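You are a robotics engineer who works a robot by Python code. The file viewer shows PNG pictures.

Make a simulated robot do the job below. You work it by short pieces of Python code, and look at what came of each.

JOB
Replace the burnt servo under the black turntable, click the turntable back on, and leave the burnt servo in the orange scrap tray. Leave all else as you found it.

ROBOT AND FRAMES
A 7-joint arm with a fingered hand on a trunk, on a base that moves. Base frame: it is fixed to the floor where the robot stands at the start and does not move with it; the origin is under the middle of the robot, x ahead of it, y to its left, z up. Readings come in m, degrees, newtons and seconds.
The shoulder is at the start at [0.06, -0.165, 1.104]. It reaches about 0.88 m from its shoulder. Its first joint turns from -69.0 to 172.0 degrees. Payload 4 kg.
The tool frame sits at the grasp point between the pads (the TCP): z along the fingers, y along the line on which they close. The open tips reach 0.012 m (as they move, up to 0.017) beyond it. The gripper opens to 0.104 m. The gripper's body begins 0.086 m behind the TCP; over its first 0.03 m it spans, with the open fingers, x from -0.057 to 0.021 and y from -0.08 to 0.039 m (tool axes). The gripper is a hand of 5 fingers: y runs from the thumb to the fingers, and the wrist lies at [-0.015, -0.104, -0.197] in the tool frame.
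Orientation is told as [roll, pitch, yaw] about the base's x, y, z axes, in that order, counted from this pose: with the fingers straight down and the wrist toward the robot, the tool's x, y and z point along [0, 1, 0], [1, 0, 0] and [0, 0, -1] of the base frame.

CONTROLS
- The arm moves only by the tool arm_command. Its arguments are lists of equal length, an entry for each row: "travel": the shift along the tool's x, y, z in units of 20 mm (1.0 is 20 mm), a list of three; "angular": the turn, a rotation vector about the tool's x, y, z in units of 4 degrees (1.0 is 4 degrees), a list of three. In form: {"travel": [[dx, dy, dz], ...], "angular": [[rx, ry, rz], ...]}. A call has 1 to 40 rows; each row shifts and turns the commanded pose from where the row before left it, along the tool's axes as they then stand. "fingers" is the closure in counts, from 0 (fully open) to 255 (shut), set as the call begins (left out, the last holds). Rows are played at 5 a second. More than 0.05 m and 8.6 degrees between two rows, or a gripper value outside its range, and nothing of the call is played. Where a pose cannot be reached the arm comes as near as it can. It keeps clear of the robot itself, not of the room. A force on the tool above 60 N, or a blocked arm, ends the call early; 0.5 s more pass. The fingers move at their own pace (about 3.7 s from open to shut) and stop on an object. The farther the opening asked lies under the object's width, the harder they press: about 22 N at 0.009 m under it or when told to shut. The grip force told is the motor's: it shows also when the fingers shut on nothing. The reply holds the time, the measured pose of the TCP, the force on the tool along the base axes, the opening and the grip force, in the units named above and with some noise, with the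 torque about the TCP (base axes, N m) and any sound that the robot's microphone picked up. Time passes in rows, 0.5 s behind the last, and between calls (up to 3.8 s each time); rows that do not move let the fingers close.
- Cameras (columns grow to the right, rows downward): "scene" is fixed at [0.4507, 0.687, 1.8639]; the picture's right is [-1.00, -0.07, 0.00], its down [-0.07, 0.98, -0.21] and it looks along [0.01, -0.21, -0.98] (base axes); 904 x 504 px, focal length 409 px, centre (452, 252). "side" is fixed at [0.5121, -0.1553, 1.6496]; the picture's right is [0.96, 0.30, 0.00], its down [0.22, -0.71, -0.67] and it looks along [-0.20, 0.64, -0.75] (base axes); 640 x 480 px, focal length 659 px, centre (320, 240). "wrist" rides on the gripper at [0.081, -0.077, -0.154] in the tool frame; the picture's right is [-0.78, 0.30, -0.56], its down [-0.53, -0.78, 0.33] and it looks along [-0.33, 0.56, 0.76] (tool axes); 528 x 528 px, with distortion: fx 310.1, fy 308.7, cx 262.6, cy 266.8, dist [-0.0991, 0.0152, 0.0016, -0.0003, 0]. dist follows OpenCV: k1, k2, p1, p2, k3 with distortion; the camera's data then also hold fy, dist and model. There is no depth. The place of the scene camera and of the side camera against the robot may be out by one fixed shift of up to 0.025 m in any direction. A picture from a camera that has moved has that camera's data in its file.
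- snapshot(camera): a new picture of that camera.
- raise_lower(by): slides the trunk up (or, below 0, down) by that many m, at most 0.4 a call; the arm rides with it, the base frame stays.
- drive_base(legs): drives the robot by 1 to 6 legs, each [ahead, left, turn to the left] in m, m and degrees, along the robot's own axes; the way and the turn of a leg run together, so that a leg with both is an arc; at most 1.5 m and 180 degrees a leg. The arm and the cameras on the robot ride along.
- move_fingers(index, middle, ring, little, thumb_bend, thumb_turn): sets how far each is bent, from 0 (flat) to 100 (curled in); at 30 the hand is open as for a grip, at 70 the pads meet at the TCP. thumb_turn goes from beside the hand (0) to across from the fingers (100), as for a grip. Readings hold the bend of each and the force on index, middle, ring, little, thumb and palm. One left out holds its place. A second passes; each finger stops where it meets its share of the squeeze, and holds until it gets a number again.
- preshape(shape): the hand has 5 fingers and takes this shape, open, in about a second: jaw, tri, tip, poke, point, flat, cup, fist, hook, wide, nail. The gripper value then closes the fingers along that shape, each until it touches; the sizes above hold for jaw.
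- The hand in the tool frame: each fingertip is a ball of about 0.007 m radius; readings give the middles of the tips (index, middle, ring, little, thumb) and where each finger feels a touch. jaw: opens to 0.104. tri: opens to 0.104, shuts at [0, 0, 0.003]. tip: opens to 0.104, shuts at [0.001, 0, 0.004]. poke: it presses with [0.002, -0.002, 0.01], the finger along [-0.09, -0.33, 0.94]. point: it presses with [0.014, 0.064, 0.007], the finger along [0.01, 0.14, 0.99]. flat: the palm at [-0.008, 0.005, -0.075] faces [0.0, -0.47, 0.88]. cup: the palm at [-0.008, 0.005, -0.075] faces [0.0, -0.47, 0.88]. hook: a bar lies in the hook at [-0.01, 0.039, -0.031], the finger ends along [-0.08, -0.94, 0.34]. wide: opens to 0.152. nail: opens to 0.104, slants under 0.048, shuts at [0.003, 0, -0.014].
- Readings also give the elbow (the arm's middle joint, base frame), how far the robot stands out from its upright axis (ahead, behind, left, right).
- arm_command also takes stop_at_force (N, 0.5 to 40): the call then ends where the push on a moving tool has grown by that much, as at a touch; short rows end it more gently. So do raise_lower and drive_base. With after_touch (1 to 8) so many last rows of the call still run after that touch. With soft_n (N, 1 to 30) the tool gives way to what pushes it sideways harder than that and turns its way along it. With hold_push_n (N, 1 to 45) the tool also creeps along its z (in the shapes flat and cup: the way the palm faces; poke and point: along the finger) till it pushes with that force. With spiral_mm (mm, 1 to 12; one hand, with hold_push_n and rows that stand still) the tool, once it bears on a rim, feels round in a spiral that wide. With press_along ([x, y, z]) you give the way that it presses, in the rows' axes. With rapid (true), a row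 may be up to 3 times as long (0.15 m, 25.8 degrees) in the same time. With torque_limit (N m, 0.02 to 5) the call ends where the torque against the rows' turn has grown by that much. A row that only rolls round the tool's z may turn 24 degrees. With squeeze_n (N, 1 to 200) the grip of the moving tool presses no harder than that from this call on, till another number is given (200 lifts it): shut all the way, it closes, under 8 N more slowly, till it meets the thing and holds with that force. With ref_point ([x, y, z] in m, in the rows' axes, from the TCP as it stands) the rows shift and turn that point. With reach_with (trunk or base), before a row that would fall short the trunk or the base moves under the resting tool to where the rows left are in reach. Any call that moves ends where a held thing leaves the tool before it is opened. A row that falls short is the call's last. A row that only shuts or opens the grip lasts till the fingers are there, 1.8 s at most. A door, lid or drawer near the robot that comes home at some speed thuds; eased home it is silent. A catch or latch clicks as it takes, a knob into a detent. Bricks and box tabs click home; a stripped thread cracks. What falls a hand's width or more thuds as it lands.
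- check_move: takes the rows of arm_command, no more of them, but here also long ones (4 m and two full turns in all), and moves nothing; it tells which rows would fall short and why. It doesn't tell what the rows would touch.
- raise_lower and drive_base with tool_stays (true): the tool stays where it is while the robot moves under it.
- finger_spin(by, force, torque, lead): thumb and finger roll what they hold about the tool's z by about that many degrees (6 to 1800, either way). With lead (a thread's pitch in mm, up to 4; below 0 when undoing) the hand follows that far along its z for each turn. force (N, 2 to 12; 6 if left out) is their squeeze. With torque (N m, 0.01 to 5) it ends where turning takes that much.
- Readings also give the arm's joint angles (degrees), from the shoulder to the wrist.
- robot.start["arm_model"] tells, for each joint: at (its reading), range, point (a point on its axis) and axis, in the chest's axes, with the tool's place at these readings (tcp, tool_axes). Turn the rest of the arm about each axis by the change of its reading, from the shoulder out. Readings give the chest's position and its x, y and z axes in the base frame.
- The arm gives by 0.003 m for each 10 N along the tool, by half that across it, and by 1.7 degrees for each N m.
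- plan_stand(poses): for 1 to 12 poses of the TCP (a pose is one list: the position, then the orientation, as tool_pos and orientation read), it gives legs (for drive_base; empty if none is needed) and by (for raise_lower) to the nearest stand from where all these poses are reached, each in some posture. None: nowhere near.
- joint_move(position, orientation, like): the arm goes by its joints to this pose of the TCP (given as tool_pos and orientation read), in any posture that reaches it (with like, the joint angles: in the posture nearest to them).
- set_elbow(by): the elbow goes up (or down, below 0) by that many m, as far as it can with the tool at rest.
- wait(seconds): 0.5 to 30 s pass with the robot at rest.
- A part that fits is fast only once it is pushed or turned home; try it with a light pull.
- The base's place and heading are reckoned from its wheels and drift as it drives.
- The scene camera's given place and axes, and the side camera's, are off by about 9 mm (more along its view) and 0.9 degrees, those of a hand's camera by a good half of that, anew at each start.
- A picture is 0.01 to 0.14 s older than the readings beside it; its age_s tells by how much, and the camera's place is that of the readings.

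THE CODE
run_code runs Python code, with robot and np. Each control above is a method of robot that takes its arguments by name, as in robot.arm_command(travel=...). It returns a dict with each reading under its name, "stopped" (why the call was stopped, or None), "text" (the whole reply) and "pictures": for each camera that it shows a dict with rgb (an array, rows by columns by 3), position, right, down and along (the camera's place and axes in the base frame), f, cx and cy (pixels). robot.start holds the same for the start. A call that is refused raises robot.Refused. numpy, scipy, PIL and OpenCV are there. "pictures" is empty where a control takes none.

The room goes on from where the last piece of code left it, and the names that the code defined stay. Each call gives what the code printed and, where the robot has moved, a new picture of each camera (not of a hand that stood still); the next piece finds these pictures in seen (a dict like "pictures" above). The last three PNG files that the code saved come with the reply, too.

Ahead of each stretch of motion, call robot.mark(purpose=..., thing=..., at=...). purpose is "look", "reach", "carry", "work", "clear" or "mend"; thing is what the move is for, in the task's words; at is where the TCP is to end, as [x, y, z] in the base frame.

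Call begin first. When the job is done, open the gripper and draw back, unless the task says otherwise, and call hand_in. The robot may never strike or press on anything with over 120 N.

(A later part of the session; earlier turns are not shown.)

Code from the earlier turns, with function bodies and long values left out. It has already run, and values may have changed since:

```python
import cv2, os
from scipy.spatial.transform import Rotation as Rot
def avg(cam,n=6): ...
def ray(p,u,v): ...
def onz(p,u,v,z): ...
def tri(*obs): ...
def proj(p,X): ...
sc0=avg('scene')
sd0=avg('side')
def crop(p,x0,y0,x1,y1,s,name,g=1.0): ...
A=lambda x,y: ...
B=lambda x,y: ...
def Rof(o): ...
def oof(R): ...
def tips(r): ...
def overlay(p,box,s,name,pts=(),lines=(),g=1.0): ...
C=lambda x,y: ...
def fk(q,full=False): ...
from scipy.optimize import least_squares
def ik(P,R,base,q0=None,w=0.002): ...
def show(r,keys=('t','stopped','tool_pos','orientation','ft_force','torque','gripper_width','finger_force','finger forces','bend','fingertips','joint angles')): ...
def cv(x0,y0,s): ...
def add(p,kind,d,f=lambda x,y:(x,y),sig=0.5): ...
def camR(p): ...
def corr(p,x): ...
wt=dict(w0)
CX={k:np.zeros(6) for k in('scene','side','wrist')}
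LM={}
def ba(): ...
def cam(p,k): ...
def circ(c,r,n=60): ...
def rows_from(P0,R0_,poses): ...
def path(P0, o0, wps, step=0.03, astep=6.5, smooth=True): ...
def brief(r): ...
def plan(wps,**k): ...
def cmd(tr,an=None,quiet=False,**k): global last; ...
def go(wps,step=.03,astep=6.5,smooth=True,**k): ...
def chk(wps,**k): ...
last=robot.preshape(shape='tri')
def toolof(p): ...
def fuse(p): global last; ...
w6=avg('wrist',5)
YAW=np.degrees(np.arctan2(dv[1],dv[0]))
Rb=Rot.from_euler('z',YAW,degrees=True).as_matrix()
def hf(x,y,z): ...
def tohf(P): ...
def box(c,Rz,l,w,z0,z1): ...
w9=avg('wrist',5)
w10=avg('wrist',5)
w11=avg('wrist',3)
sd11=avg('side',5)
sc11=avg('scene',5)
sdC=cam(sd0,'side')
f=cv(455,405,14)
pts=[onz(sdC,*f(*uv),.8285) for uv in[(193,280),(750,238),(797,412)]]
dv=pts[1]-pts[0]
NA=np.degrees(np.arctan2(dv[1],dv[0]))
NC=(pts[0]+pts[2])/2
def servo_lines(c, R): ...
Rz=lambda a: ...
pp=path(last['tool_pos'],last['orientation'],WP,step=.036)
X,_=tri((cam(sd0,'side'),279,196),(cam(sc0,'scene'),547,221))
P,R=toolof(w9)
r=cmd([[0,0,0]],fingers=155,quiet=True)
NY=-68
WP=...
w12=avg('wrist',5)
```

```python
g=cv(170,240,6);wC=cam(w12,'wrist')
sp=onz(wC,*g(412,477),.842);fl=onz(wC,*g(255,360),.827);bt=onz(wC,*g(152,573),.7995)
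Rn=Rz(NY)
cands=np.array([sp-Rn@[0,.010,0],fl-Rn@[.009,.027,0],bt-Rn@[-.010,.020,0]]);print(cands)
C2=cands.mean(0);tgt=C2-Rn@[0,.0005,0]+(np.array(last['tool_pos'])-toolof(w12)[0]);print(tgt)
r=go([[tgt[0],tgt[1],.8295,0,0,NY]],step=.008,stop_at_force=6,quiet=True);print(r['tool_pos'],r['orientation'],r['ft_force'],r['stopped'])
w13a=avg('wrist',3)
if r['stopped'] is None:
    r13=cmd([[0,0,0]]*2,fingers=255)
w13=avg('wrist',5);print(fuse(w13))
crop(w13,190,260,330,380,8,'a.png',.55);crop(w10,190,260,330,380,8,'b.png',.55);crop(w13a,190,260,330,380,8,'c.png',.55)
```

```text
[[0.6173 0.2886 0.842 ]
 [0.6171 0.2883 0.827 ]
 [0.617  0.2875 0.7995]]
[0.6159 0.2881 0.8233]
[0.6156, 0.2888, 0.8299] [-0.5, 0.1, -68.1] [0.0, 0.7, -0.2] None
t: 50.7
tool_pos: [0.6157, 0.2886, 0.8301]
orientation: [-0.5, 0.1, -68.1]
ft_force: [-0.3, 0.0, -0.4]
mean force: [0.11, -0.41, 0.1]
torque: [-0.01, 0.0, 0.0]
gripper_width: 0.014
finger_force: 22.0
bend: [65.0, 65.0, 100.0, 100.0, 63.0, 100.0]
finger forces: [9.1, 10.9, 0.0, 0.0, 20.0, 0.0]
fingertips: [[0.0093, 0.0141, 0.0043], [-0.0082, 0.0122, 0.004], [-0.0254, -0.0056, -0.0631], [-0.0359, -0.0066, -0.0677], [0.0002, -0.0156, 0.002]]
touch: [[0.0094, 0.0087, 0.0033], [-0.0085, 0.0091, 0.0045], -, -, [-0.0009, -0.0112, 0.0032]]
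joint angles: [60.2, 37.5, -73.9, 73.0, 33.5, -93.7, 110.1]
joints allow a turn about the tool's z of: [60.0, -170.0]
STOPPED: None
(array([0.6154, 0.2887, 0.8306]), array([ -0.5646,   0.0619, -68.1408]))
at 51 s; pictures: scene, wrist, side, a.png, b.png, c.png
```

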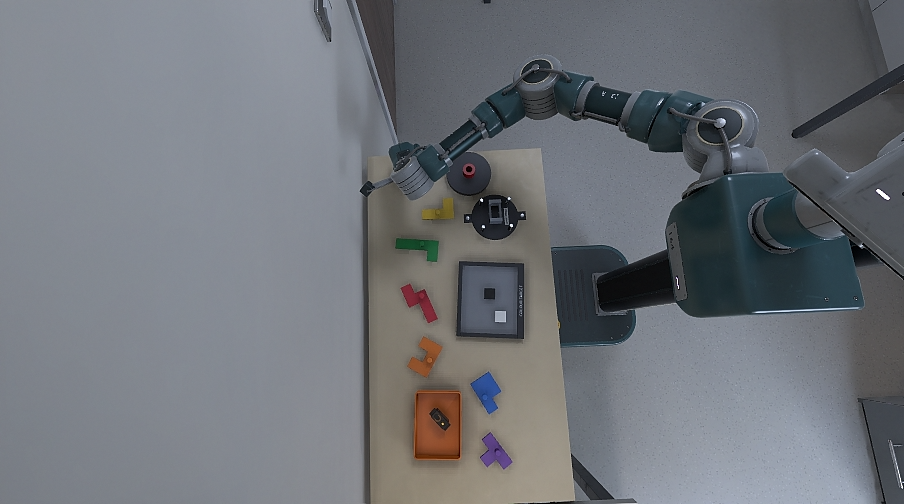

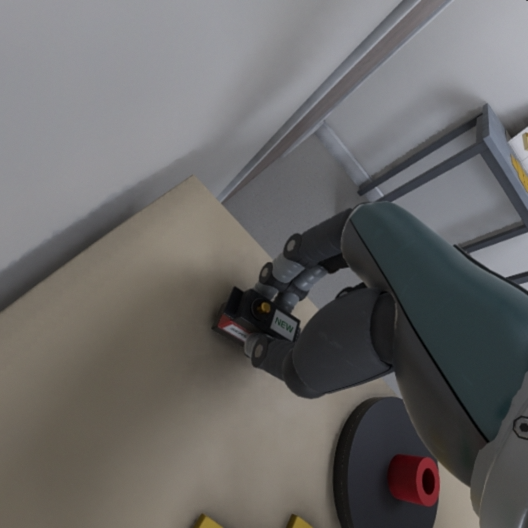

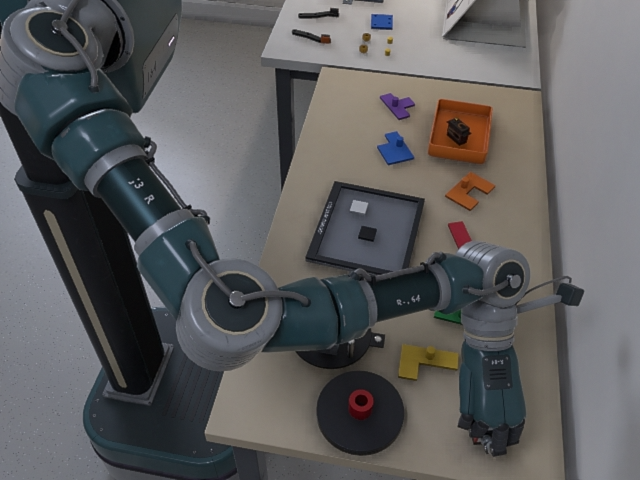

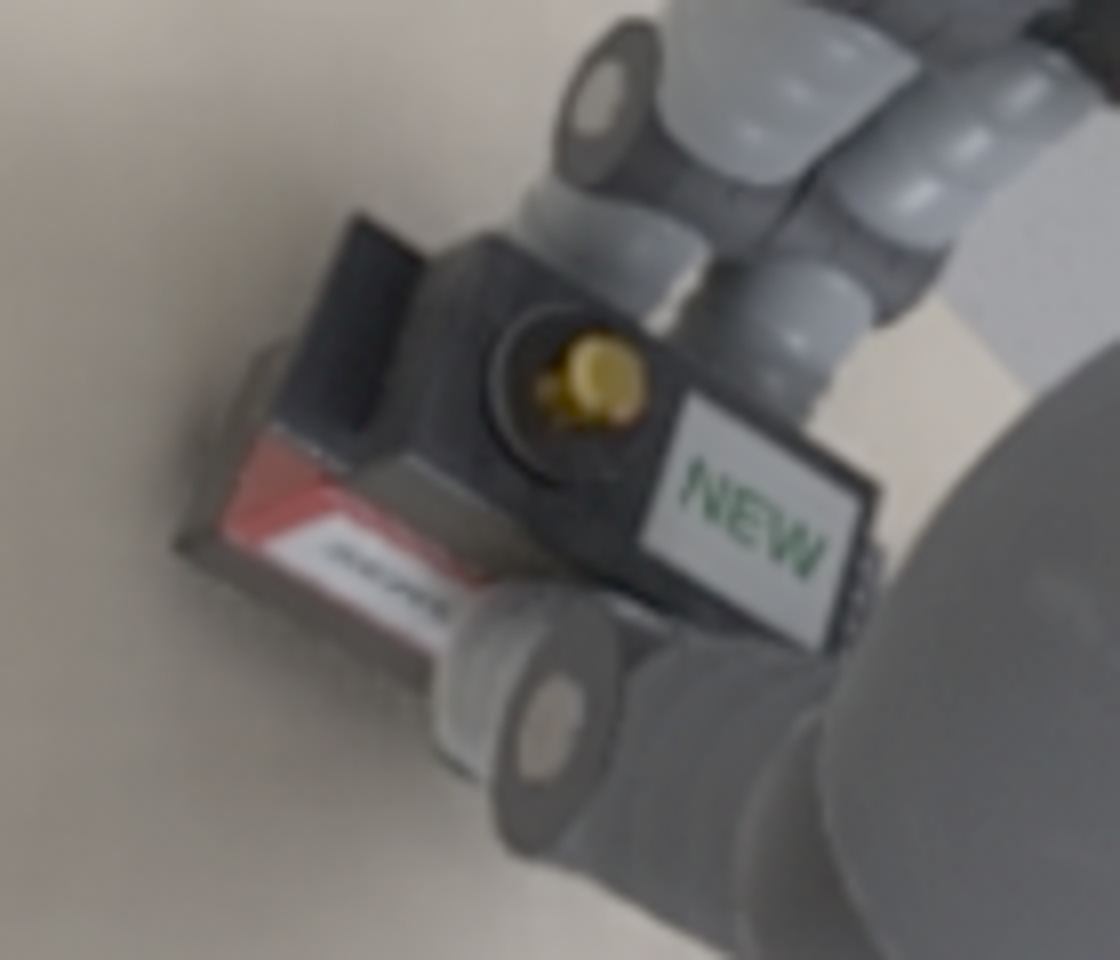

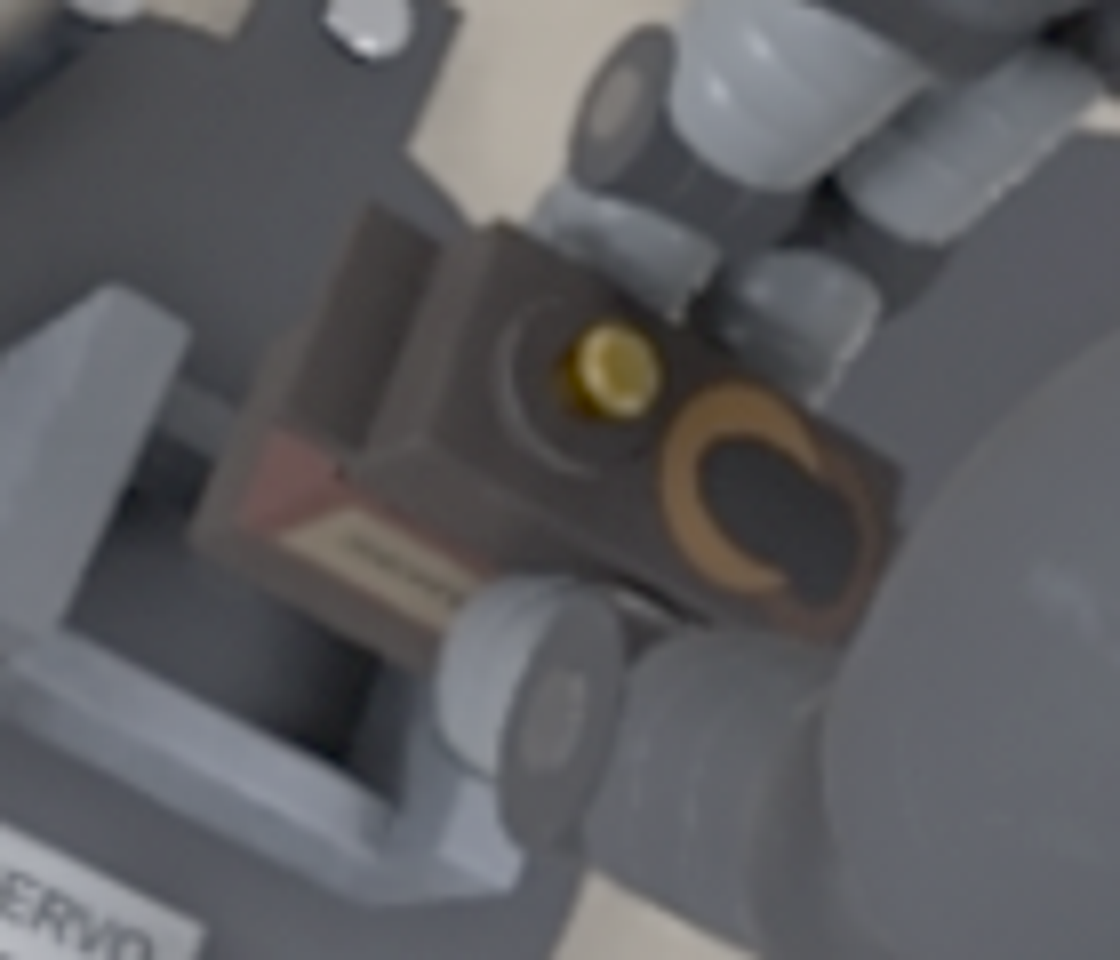

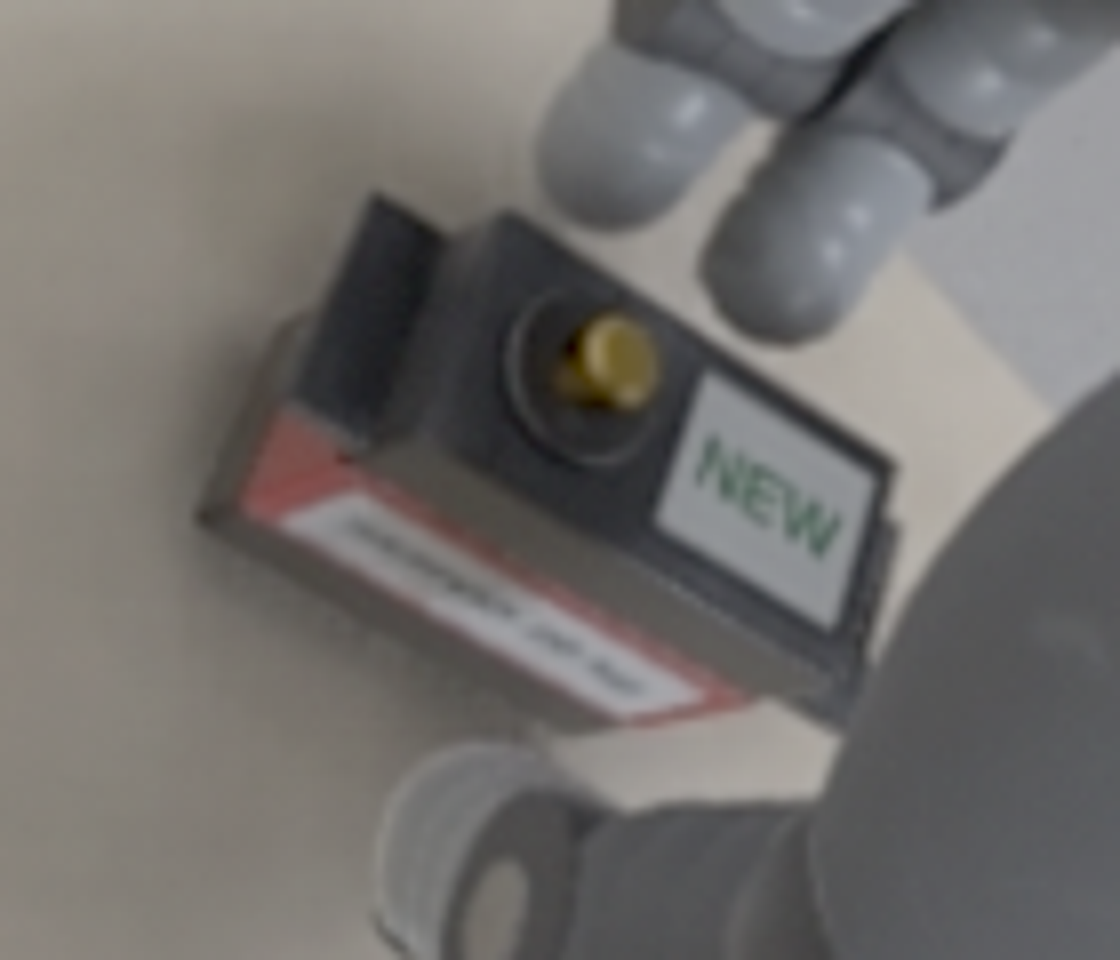

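```python
robot.mark(purpose='carry',thing='new servo',at=[.3695,.3745,.833])
r14=go([[.6154,.2887,.875,0,0,NY],[.58,.30,.898,0,0,NY+10],[.3695,.3745,.892,0,0,YAW],[.3695,.3745,.866,0,0,YAW]],step=.024)
w14=avg('wrist',6);print(fuse(w14),tohf(last['tool_pos']),toolof(w14)[0])
crop(w14,140,230,350,450,5.5,'a.png',.55)
crop(w9,140,230,350,450,5.5,'b.png',.55)
sd14=avg('side',4);crop(sd14,295,300,365,365,14,'c.png',.6)
```

```text
t: 54.8
tool_pos: [0.368, 0.375, 0.8641]
orientation: [-0.1, -0.6, 7.0]
ft_force: [0.3, 0.4, -0.9]
torque: [0.01, 0.0, 0.01]
gripper_width: 0.014
finger_force: 21.7
bend: [65.0, 66.0, 100.0, 100.0, 63.0, 100.0]
finger forces: [10.1, 10.0, 0.1, 0.0, 20.1, 0.0]
fingertips: [[0.0089, 0.0131, 0.0035], [-0.0082, 0.0122, 0.004], [-0.0268, -0.0053, -0.0652], [-0.0372, -0.006, -0.0698], [0.0012, -0.0157, 0.0035]]
touch: [[0.0092, 0.0095, 0.0038], [-0.0081, 0.0095, 0.0039], -, -, [0.0013, -0.0113, 0.0023]]
joint angles: [49.6, 71.7, -85.8, 137.9, 17.5, -67.4, 81.2]
joints allow a turn about the tool's z of: [90.0, -250.0]
STOPPED: None
(array([0.3683, 0.3736, 0.8638]), array([-0.1112, -0.5204,  6.9399])) [ -0.7 -12.   63.8] [0.3686 0.3721 0.8636]
at 55 s; pictures: scene, wrist, side, a.png, b.png, c.png
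```

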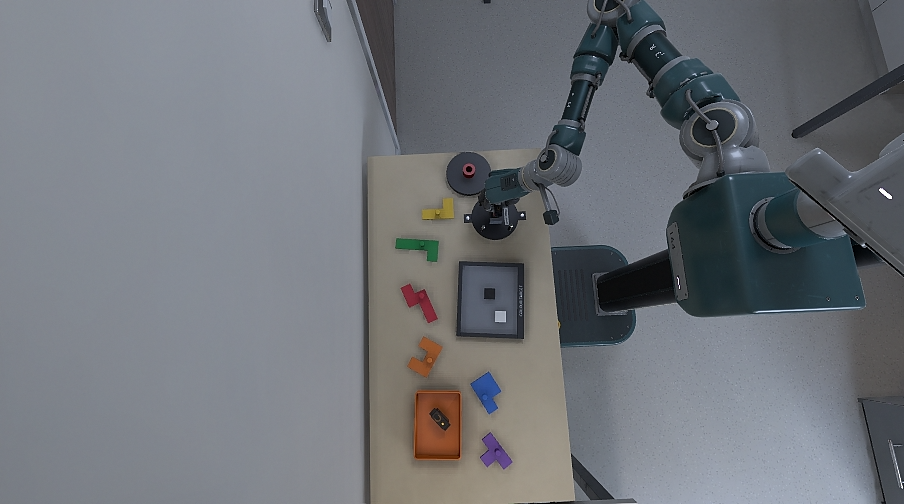

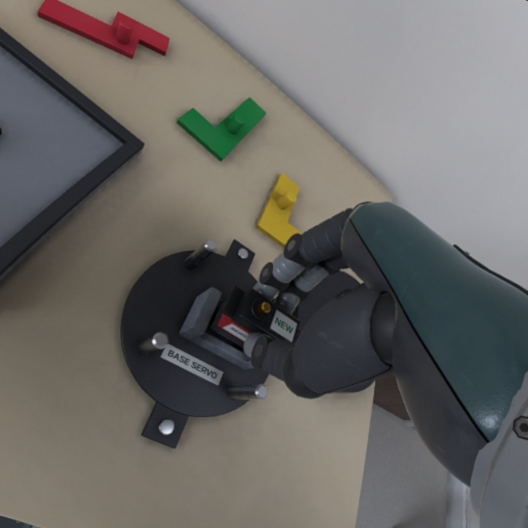

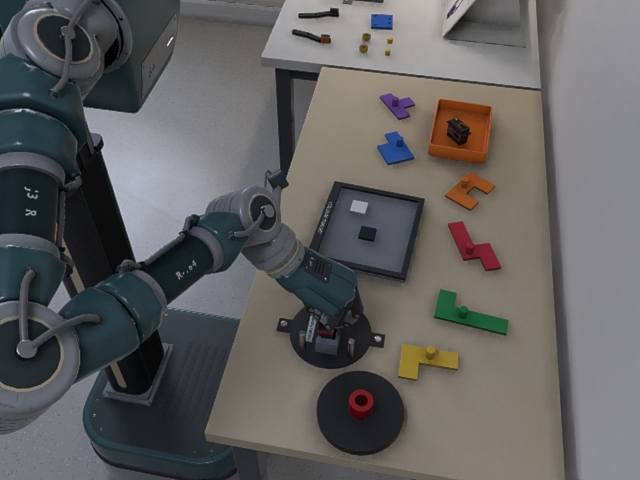

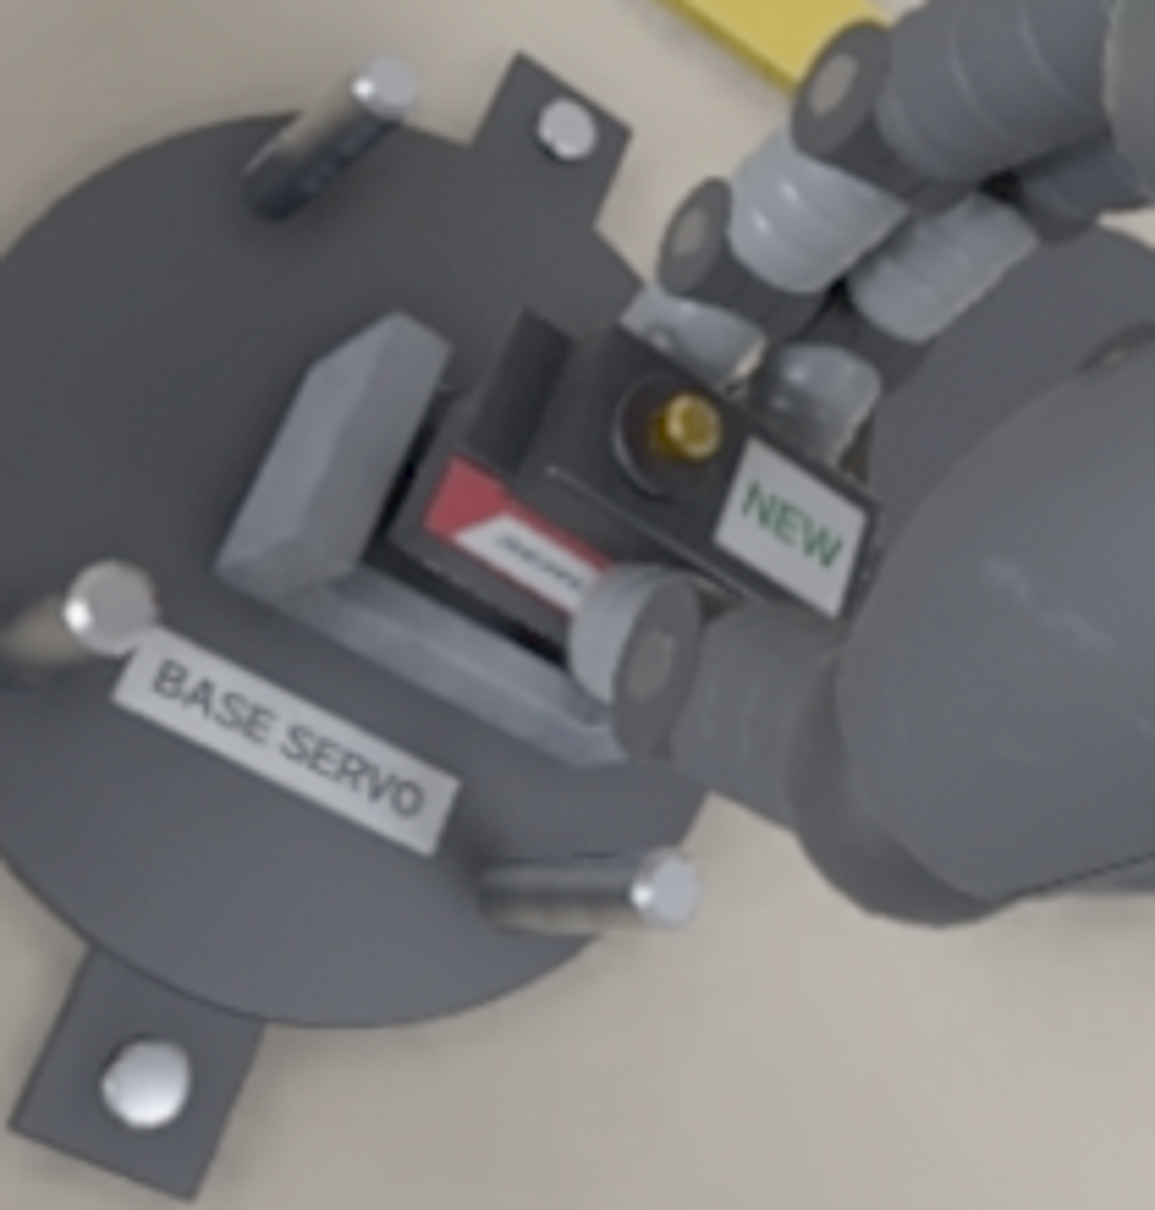

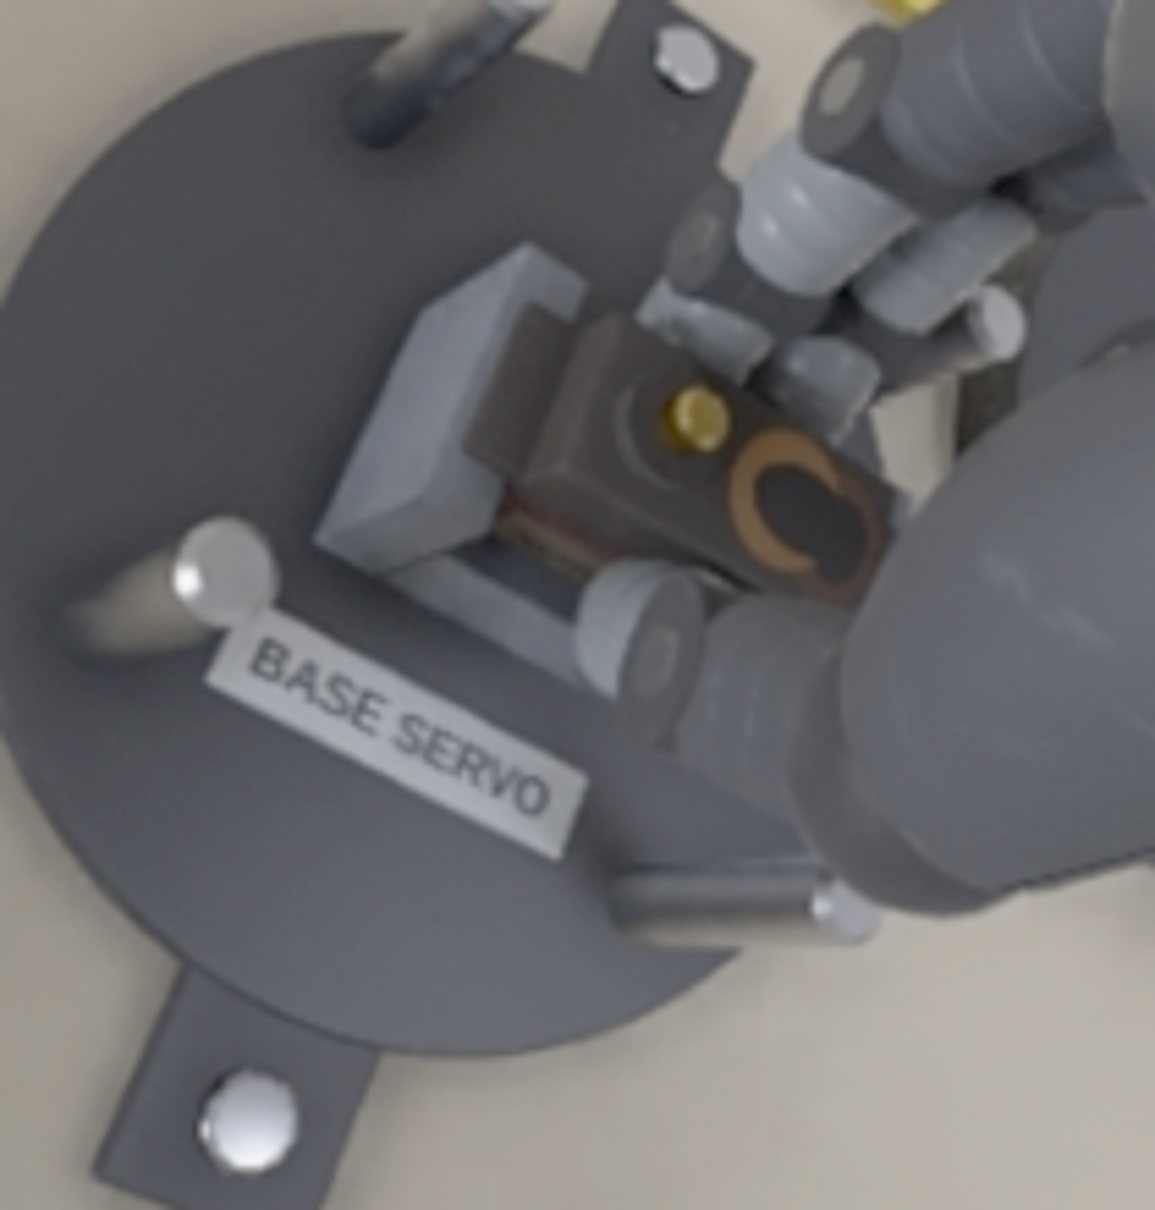

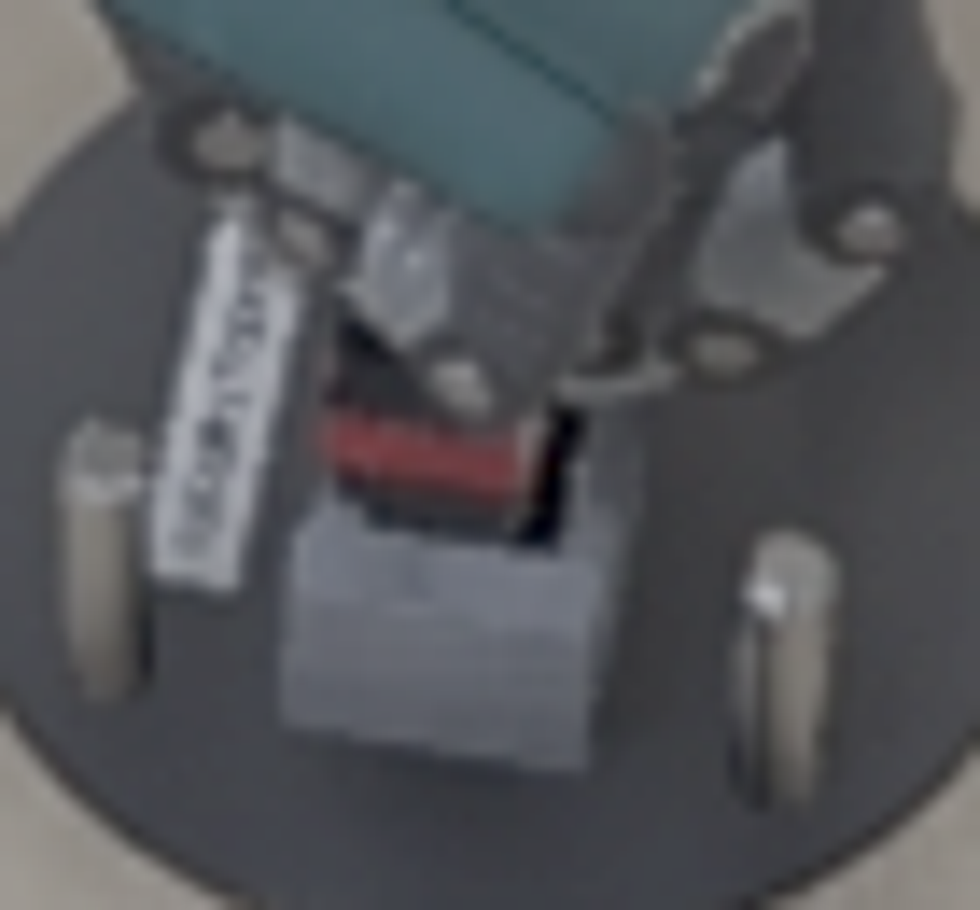

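```python
def pnp(p,d,f=lambda x,y:(x,y),extra={}):
    X=np.array([LM[n] for n in d]+[LM[n] for n in extra]);U=np.array([f(*uv) for uv in d.values()]+list(extra.values()))
    sg=np.array([.4]*len(d)+[.8]*len(extra))[:,None]
    fun=lambda x:np.r_[((proj(corr(corr(p,x),CX['wrist']),X)-U)/sg).ravel(),x/np.r_[[.001]*3,[.0015]*3]]
    s=least_squares(fun,np.zeros(6),x_scale=.001)
    q=corr(p,s.x);print('pnp rms',np.sqrt(np.mean(s.fun**2)).round(2),s.x)
    return q
h=cv(140,230,5.5)
q9=pnp(w9,dict(pSE=(997,322),pNW=(225,570),pSW=(845,912),boltR=(688,59),boltL=(250,1121),hNE=(528,242),hNE2=(587,283),lNW=(204,678),lSE=(589,777),tSE=(754,64),tNW=(94,1172)),h)
q14=pnp(w14,dict(pNE=(387,88),pNW=(112,607),pSW=(667,889),boltR=(568,129),boltL=(148,1084),hNE=(399,310),hNE2=(452,344),lNW=(111,696),lSE=(461,780),tSE=(633,129),tNE=(520,51),tNW=(8,1126),tSW=(193,1201)),h)
for q in(q9,q14):
    P,R=toolof(q);print(tohf(P),oof(R))
wtC=corr(wt,CX['wrist'])
def intool(uv,z): return onz(wtC,*uv,z)
k=cv(190,260,8)
old=[intool(h(701,417),-.0135),intool(k(190,535),.030),intool(k(372,200),.002),intool(k(905,465),-.005)]
new=[intool(h(692,426),-.013),intool(k(175,548),.0305),intool(k(358,210),.0025),intool(k(882,488),-.0045)]
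P9,R9=toolof(q9);P14,R14=toolof(q14)
for a_,b_ in zip(old,new): print(a_*1000,b_*1000,tohf(P9+R9@a_),tohf(P14+R14@b_))
```

```text
pnp rms 1.15 [ 0.0007 -0.0006  0.0013  0.0001 -0.0007 -0.0014]
pnp rms 0.65 [-0.0006  0.0001  0.0007  0.0003 -0.0007 -0.0006]
[  0.7 -11.6  31.1] [-0.0303 -0.0882  7.2193]
[ -0.5 -13.2  62.6] [-0.1071 -0.4214  6.9277]
[ 11.1289   0.9468 -13.5   ] [ 11.5005  -0.2148 -13.    ] [ 1.6 -0.5 44.5] [-0.8 -1.6 75.6]
[20.6084 -8.7676 30.    ] [ 21.1581 -10.1544  30.5   ] [-8.1  9.   1. ] [-10.4   8.   32. ]
[27.4189 10.4401  2.    ] [27.943   9.3594  2.5   ] [11.  15.9 29.1] [ 8.9 14.8 60.1]
[-19.8687  12.009   -5.    ] [-18.6891   9.3848  -4.5   ] [ 12.8 -31.4  36.1] [  8.9 -31.8  67.2]
at 55 s; pictures: none, as the robot has not moved
```

```python
for nm,f_,uvs in[('w14',h,[(754,437),(867,510),(836,618),(714,540)]),('w13',k,[(691,388),(862,502),(817,655),(639,543)]),('w13a',k,[(707,368),(879,475),(835,632),(655,523)])]:
    Q=np.array([intool(f_(*uv),-.0055) for uv in uvs])*1000
    e1=(Q[0]-Q[1]+Q[3]-Q[2])/2;e2=(Q[0]-Q[3]+Q[1]-Q[2])/2
    print(nm,Q.mean(0),e1,e2,np.degrees(np.arctan2(e1[1],e1[0])),np.degrees(np.arctan2(-e2[0],e2[1])))
Rs=np.array([[0,1,0],[1,0,0],[0,0,-1.]])
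overlay({**wtC,'rgb':w14['rgb']},(190,260,330,380),8,'a.png',[],servo_lines([.0012,-.0005,.0305],Rz(1.0)@Rs),g=.5)
overlay({**wtC,'rgb':w10['rgb']},(190,260,330,380),8,'b.png',[],servo_lines([.0007,.0012,.030],Rz(-.5)@Rs),g=.5)
overlay(cam(q14,'wrist'),(170,260,330,390),7,'c.png',[],box(hf(.4,-9.8,0),Rb,.0416,.0216,.016,.0284)+box(hf(.4,-9.8,0),Rb,.058,.032,.002,.0284),g=.5)
```

```text
w14 [-7.9665  0.1597 -5.5   ] [17.006   0.3388  0.    ] [-0.3592 13.3197  0.    ] 1.1412374749547152 1.5449462932490432
w13 [-7.811   0.3668 -5.5   ] [17.3926  0.4044  0.    ] [-0.0863 13.228   0.    ] 1.3318425209138391 0.37368172580695763
w13a [-8.6418  2.7552 -5.5   ] [17.5606 -0.1052  0.    ] [-0.0287 13.5507  0.    ] -0.3431658919561979 0.12129269438974494
at 55 s; pictures: a.png, b.png, c.png
```

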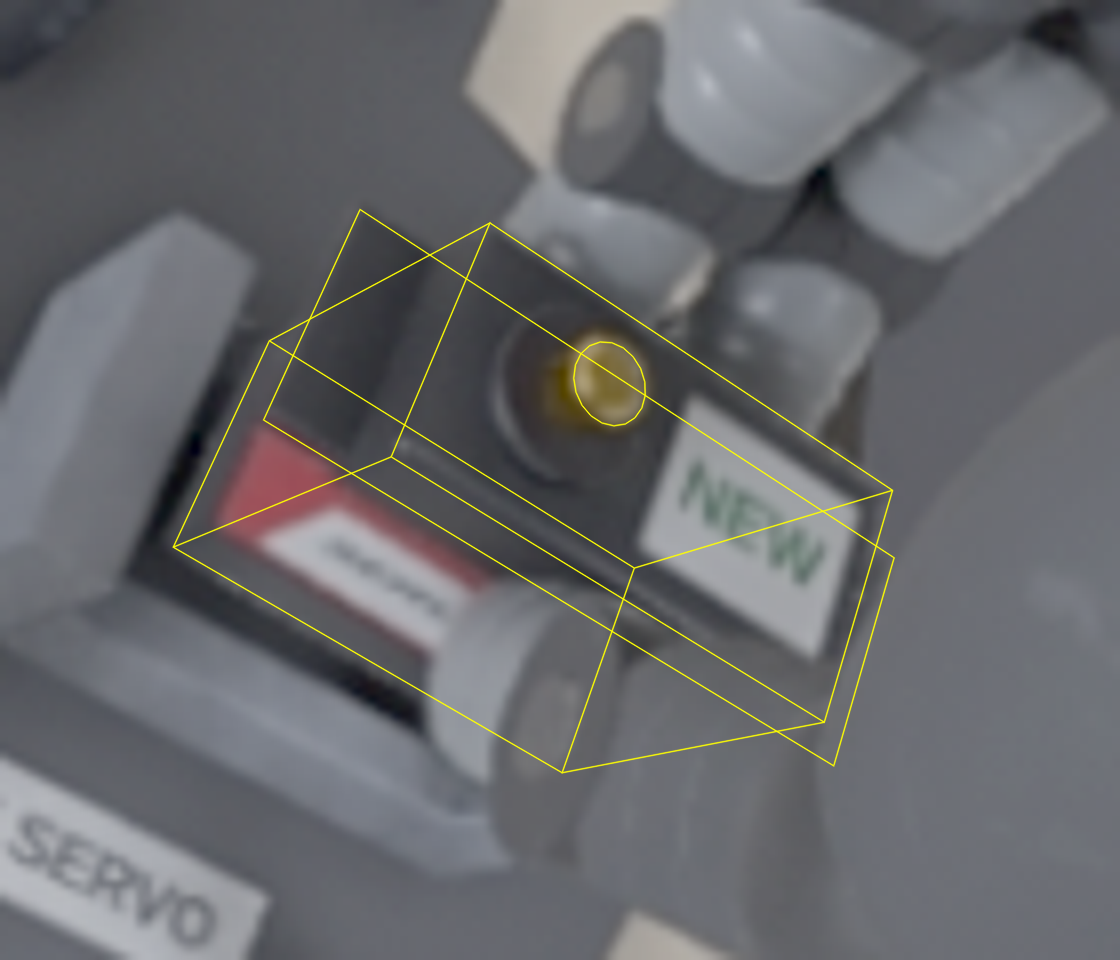

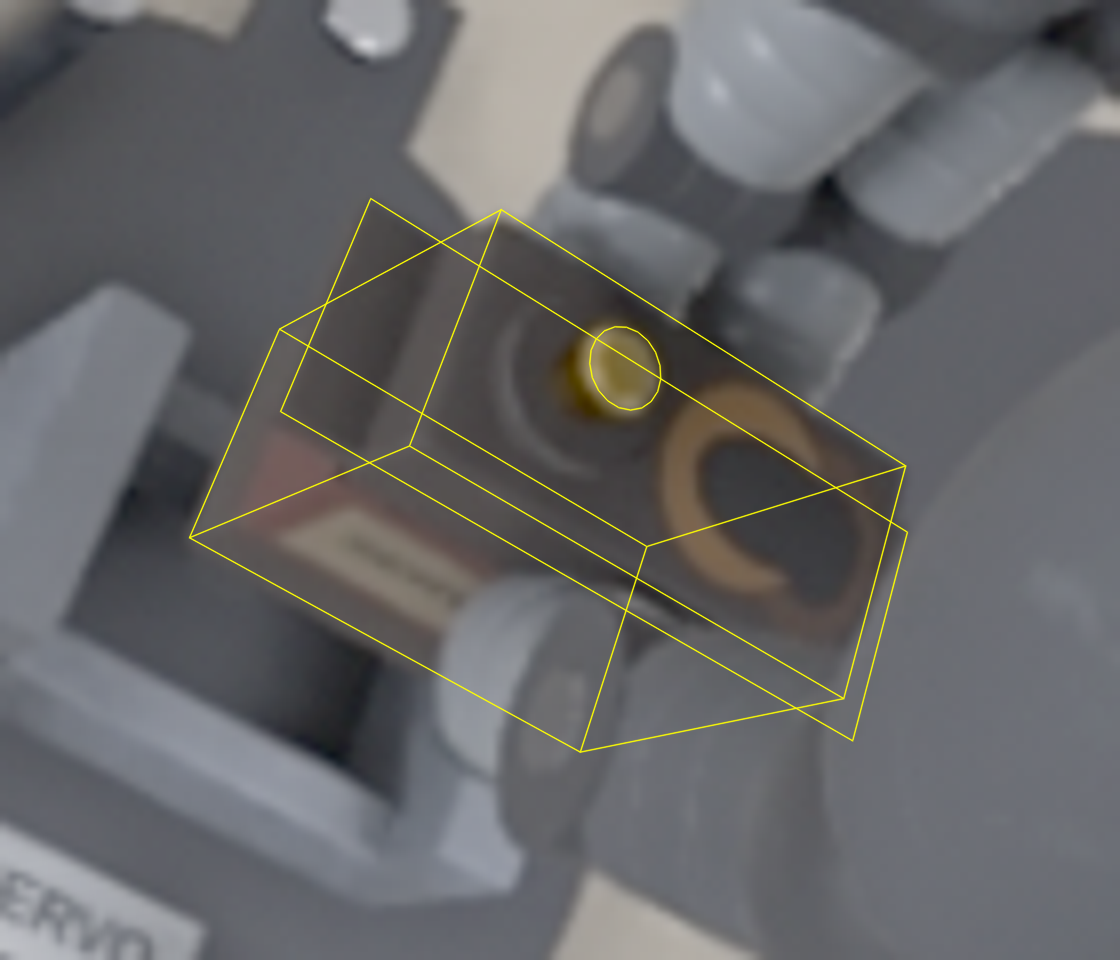

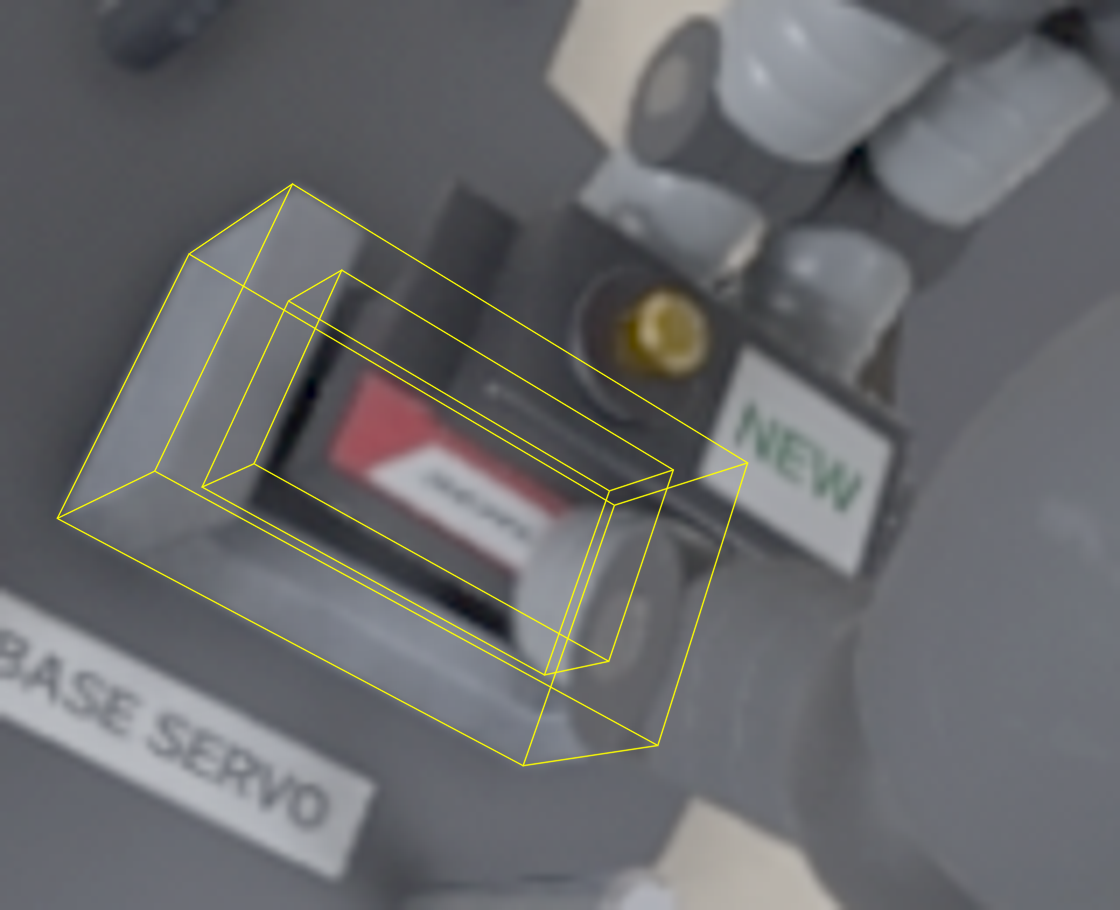

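```python
def rel(d_hf,rot_hf=(0,0,0),n=2,R=None,**k):
    R=Rof(last['orientation']) if R is None else R
    t=R.T@(Rb@np.array(d_hf,float))/20/n;a=R.T@(Rb@np.array(rot_hf,float))/4/n
    return cmd([t]*n,[a.tolist()]*n,**k)
r15=rel([2.6,1.4,-2.0],[.1,.4,1.4],stop_at_force=4)
w15=avg('wrist',6);print(fuse(w15),tohf(last['tool_pos']))
def track(pref,qref,pnew,names,win=9):
    # follow landmarks from a solved picture into a near one
    g0=cv2.cvtColor(pref['rgb'],cv2.COLOR_RGB2GRAY);g1=cv2.cvtColor(pnew['rgb'],cv2.COLOR_RGB2GRAY)
    X=np.array([LM[n] for n in names]);u0=proj(cam(qref,'wrist'),X).astype(np.float32);u1=proj(cam(pnew,'wrist'),X).astype(np.float32)
    u,st,er=cv2.calcOpticalFlowPyrLK(g0,g1,u0[:,None],u1[:,None].copy(),winSize=(2*win+1,)*2,maxLevel=1,flags=cv2.OPTFLOW_USE_INITIAL_FLOW,criteria=(3,50,.001))
    return pnp(pnew,{n:tuple(v[0]) for n,v,s_ in zip(names,u,st) if s_})
NM=['pNE','pNW','pSW','boltR','boltL','lNW','lSE','tNE','tNW','tSW','hNE','g4','g3','f1']
q15=track(w14,q14,w15,NM);P15,R15=toolof(q15);print(tohf(P15),oof(R15))
for a_,b_ in zip(old,new): print(tohf(P9+R9@a_),tohf(P15+R15@b_))
overlay(cam(q15,'wrist'),(170,260,330,390),7,'a.png',[LM[n] for n in('hNE','hNE2','hNW','hNW2')],g=.5)
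sd15=avg('side',4);crop(sd15,295,300,365,365,14,'c.png',.6)
```

```text
t: 55.7
tool_pos: [0.3712, 0.3758, 0.8605]
orientation: [0.2, 0.1, 8.8]
ft_force: [0.3, 0.0, -0.2]
torque: [-0.02, 0.01, -0.03]
gripper_width: 0.0139
finger_force: 22.0
bend: [65.0, 66.0, 100.0, 100.0, 63.0, 100.0]
finger forces: [10.8, 9.3, 0.0, 0.0, 20.0, 0.0]
fingertips: [[0.0089, 0.0131, 0.0035], [-0.0083, 0.0124, 0.0044], [-0.0268, -0.0053, -0.0652], [-0.0372, -0.006, -0.0698], [0.0016, -0.0165, 0.0026]]
touch: [[0.0091, 0.0091, 0.0043], [-0.0077, 0.0073, 0.0045], -, -, [0.0021, -0.011, 0.003]]
joint angles: [50.2, 71.7, -85.7, 136.8, 19.2, -65.4, 78.8]
joints allow a turn about the tool's z of: [90.0, -250.0]
STOPPED: None
(array([0.3713, 0.3751, 0.8608]), array([0.1123, 0.1471, 8.741 ])) [  2.5 -10.9  60.8]
pnp rms 0.73 [ 0.0005 -0.0002  0.0011  0.0005  0.0001 -0.0001]
[  3.5 -12.2  60.6] [0.0248 0.17   8.6987]
[ 1.6 -0.5 44.5] [ 3.  -0.8 73.6]
[-8.1  9.   1. ] [-7.3  8.6 30.2]
[11.  15.9 29.1] [12.  16.  58.1]
[ 12.8 -31.4  36.1] [ 13.5 -30.6  65.1]
at 56 s; pictures: scene, wrist, side, a.png, c.png
```

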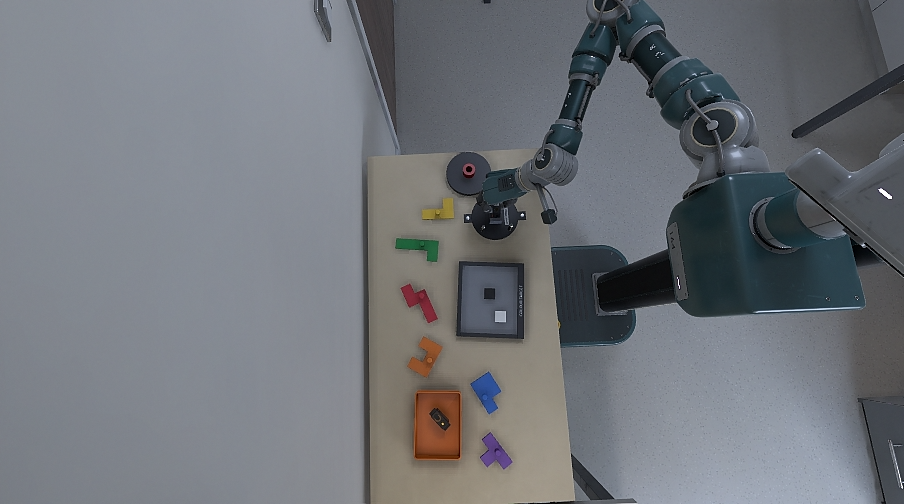

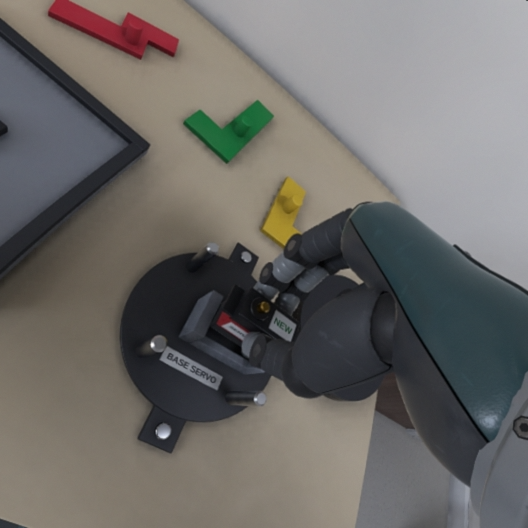

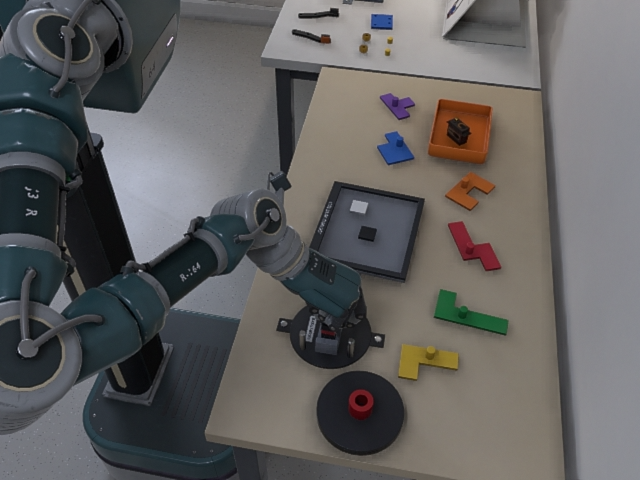

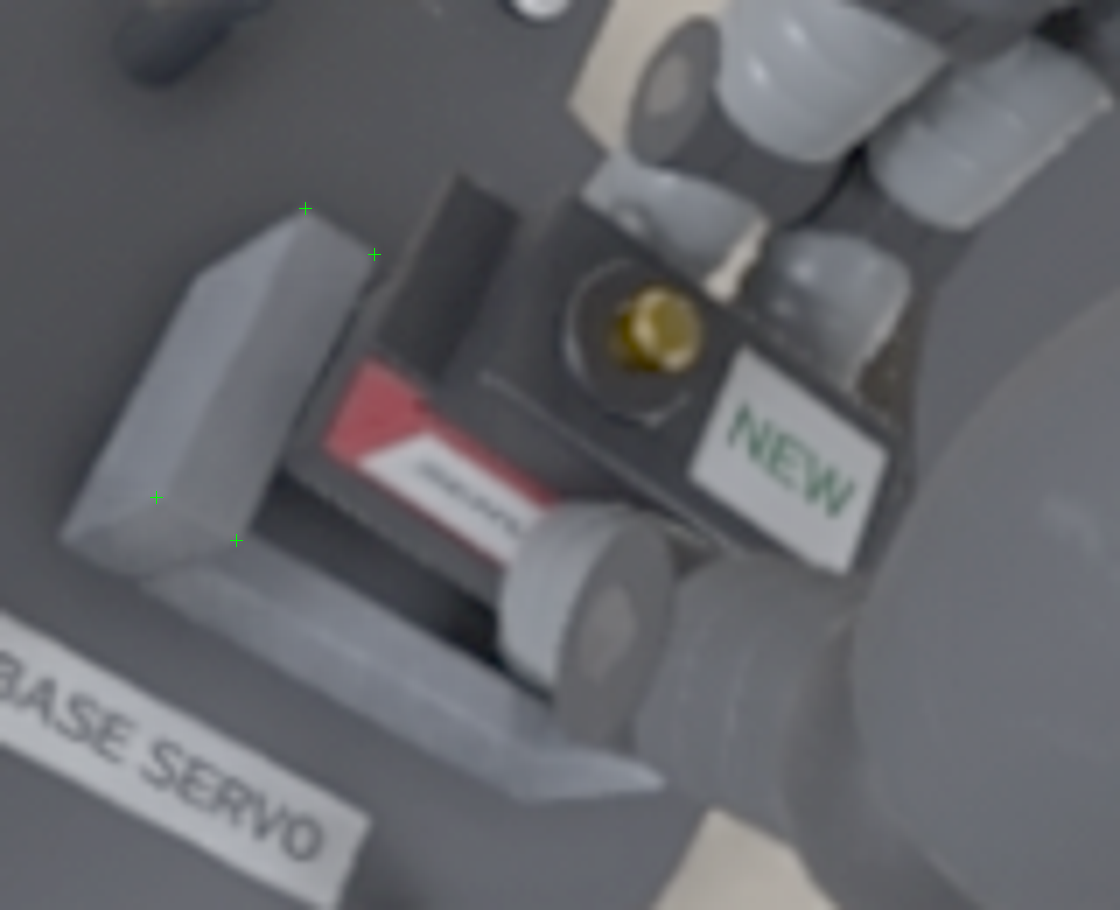

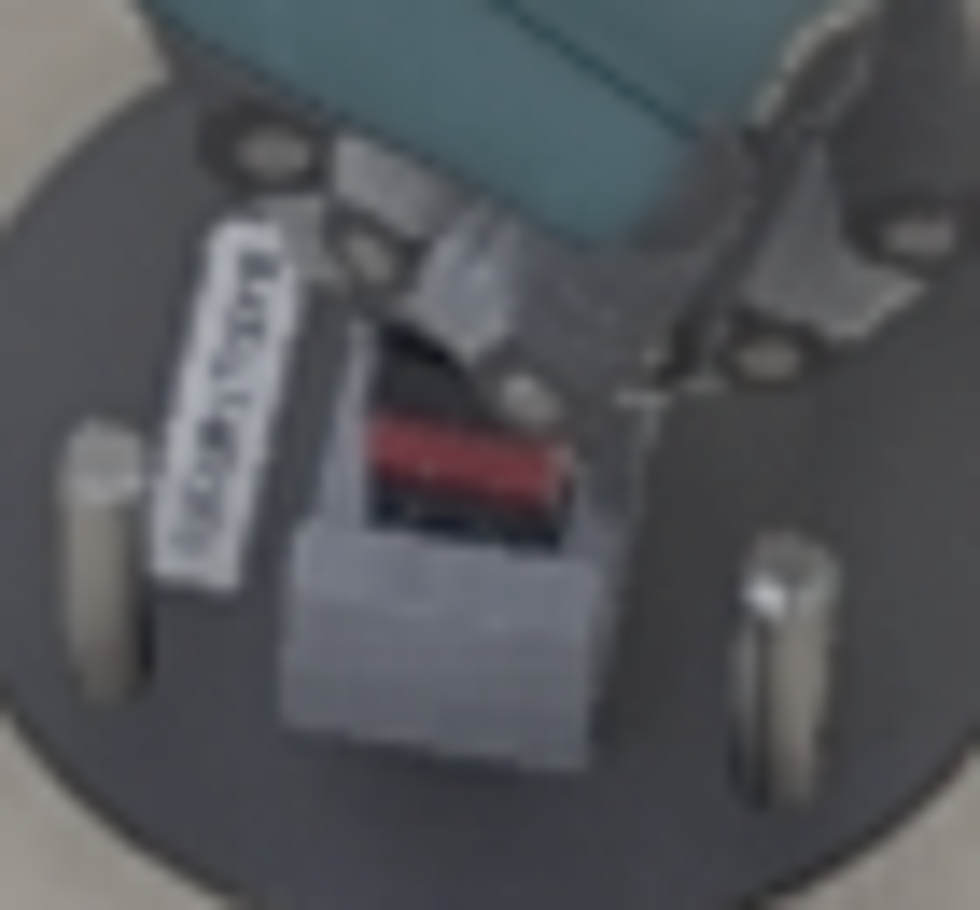

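```python
R=Rof(last['orientation'])
tr=[R.T@Rb@np.array(d_)/20 for d_ in [[-.15,0,-2.5]]*4+[[0,0,-2.5]]*9]
r16=cmd(tr,stop_at_force=4)
w16=avg('wrist',6);print(fuse(w16),tohf(last['tool_pos']))
crop(w16,140,230,350,450,5.5,'a.png',.55)
sd16=avg('side',4);crop(sd16,295,300,365,365,14,'c.png',.6)
```

```text
t: 58.9
tool_pos: [0.3708, 0.3749, 0.8338]
orientation: [0.2, 0.1, 8.8]
ft_force: [-0.6, 3.1, 0.7]
torque: [0.01, -0.05, 0.03]
gripper_width: 0.0139
finger_force: 22.4
bend: [65.0, 66.0, 100.0, 100.0, 63.0, 100.0]
finger forces: [10.3, 11.0, 0.0, 0.0, 20.7, 0.0]
fingertips: [[0.0089, 0.0131, 0.0035], [-0.0085, 0.0136, 0.0039], [-0.0268, -0.0053, -0.0652], [-0.0372, -0.006, -0.0698], [0.0014, -0.0161, 0.0025]]
touch: [[0.0088, 0.009, 0.0036], [-0.008, 0.0072, 0.0043], -, -, [0.001, -0.0102, 0.0031]]
joint angles: [46.6, 70.2, -86.7, 133.6, 14.5, -63.0, 80.6]
joints allow a turn about the tool's z of: [90.0, -40.0]
stopped in row 13: the force on the tool changed by as much as was asked; the commanded pose now lies on the row's line, as far along as the tool got
STOPPED: stopped in row 13: the force on the tool changed by as much as was asked; the commanded pose now lies on the row's line, as far along as the tool got
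(array([0.3706, 0.3747, 0.834 ]), array([0.155 , 0.1806, 8.7745])) [  1.8 -11.2  34. ]
at 59 s; pictures: scene, wrist, side, a.png, c.png
```

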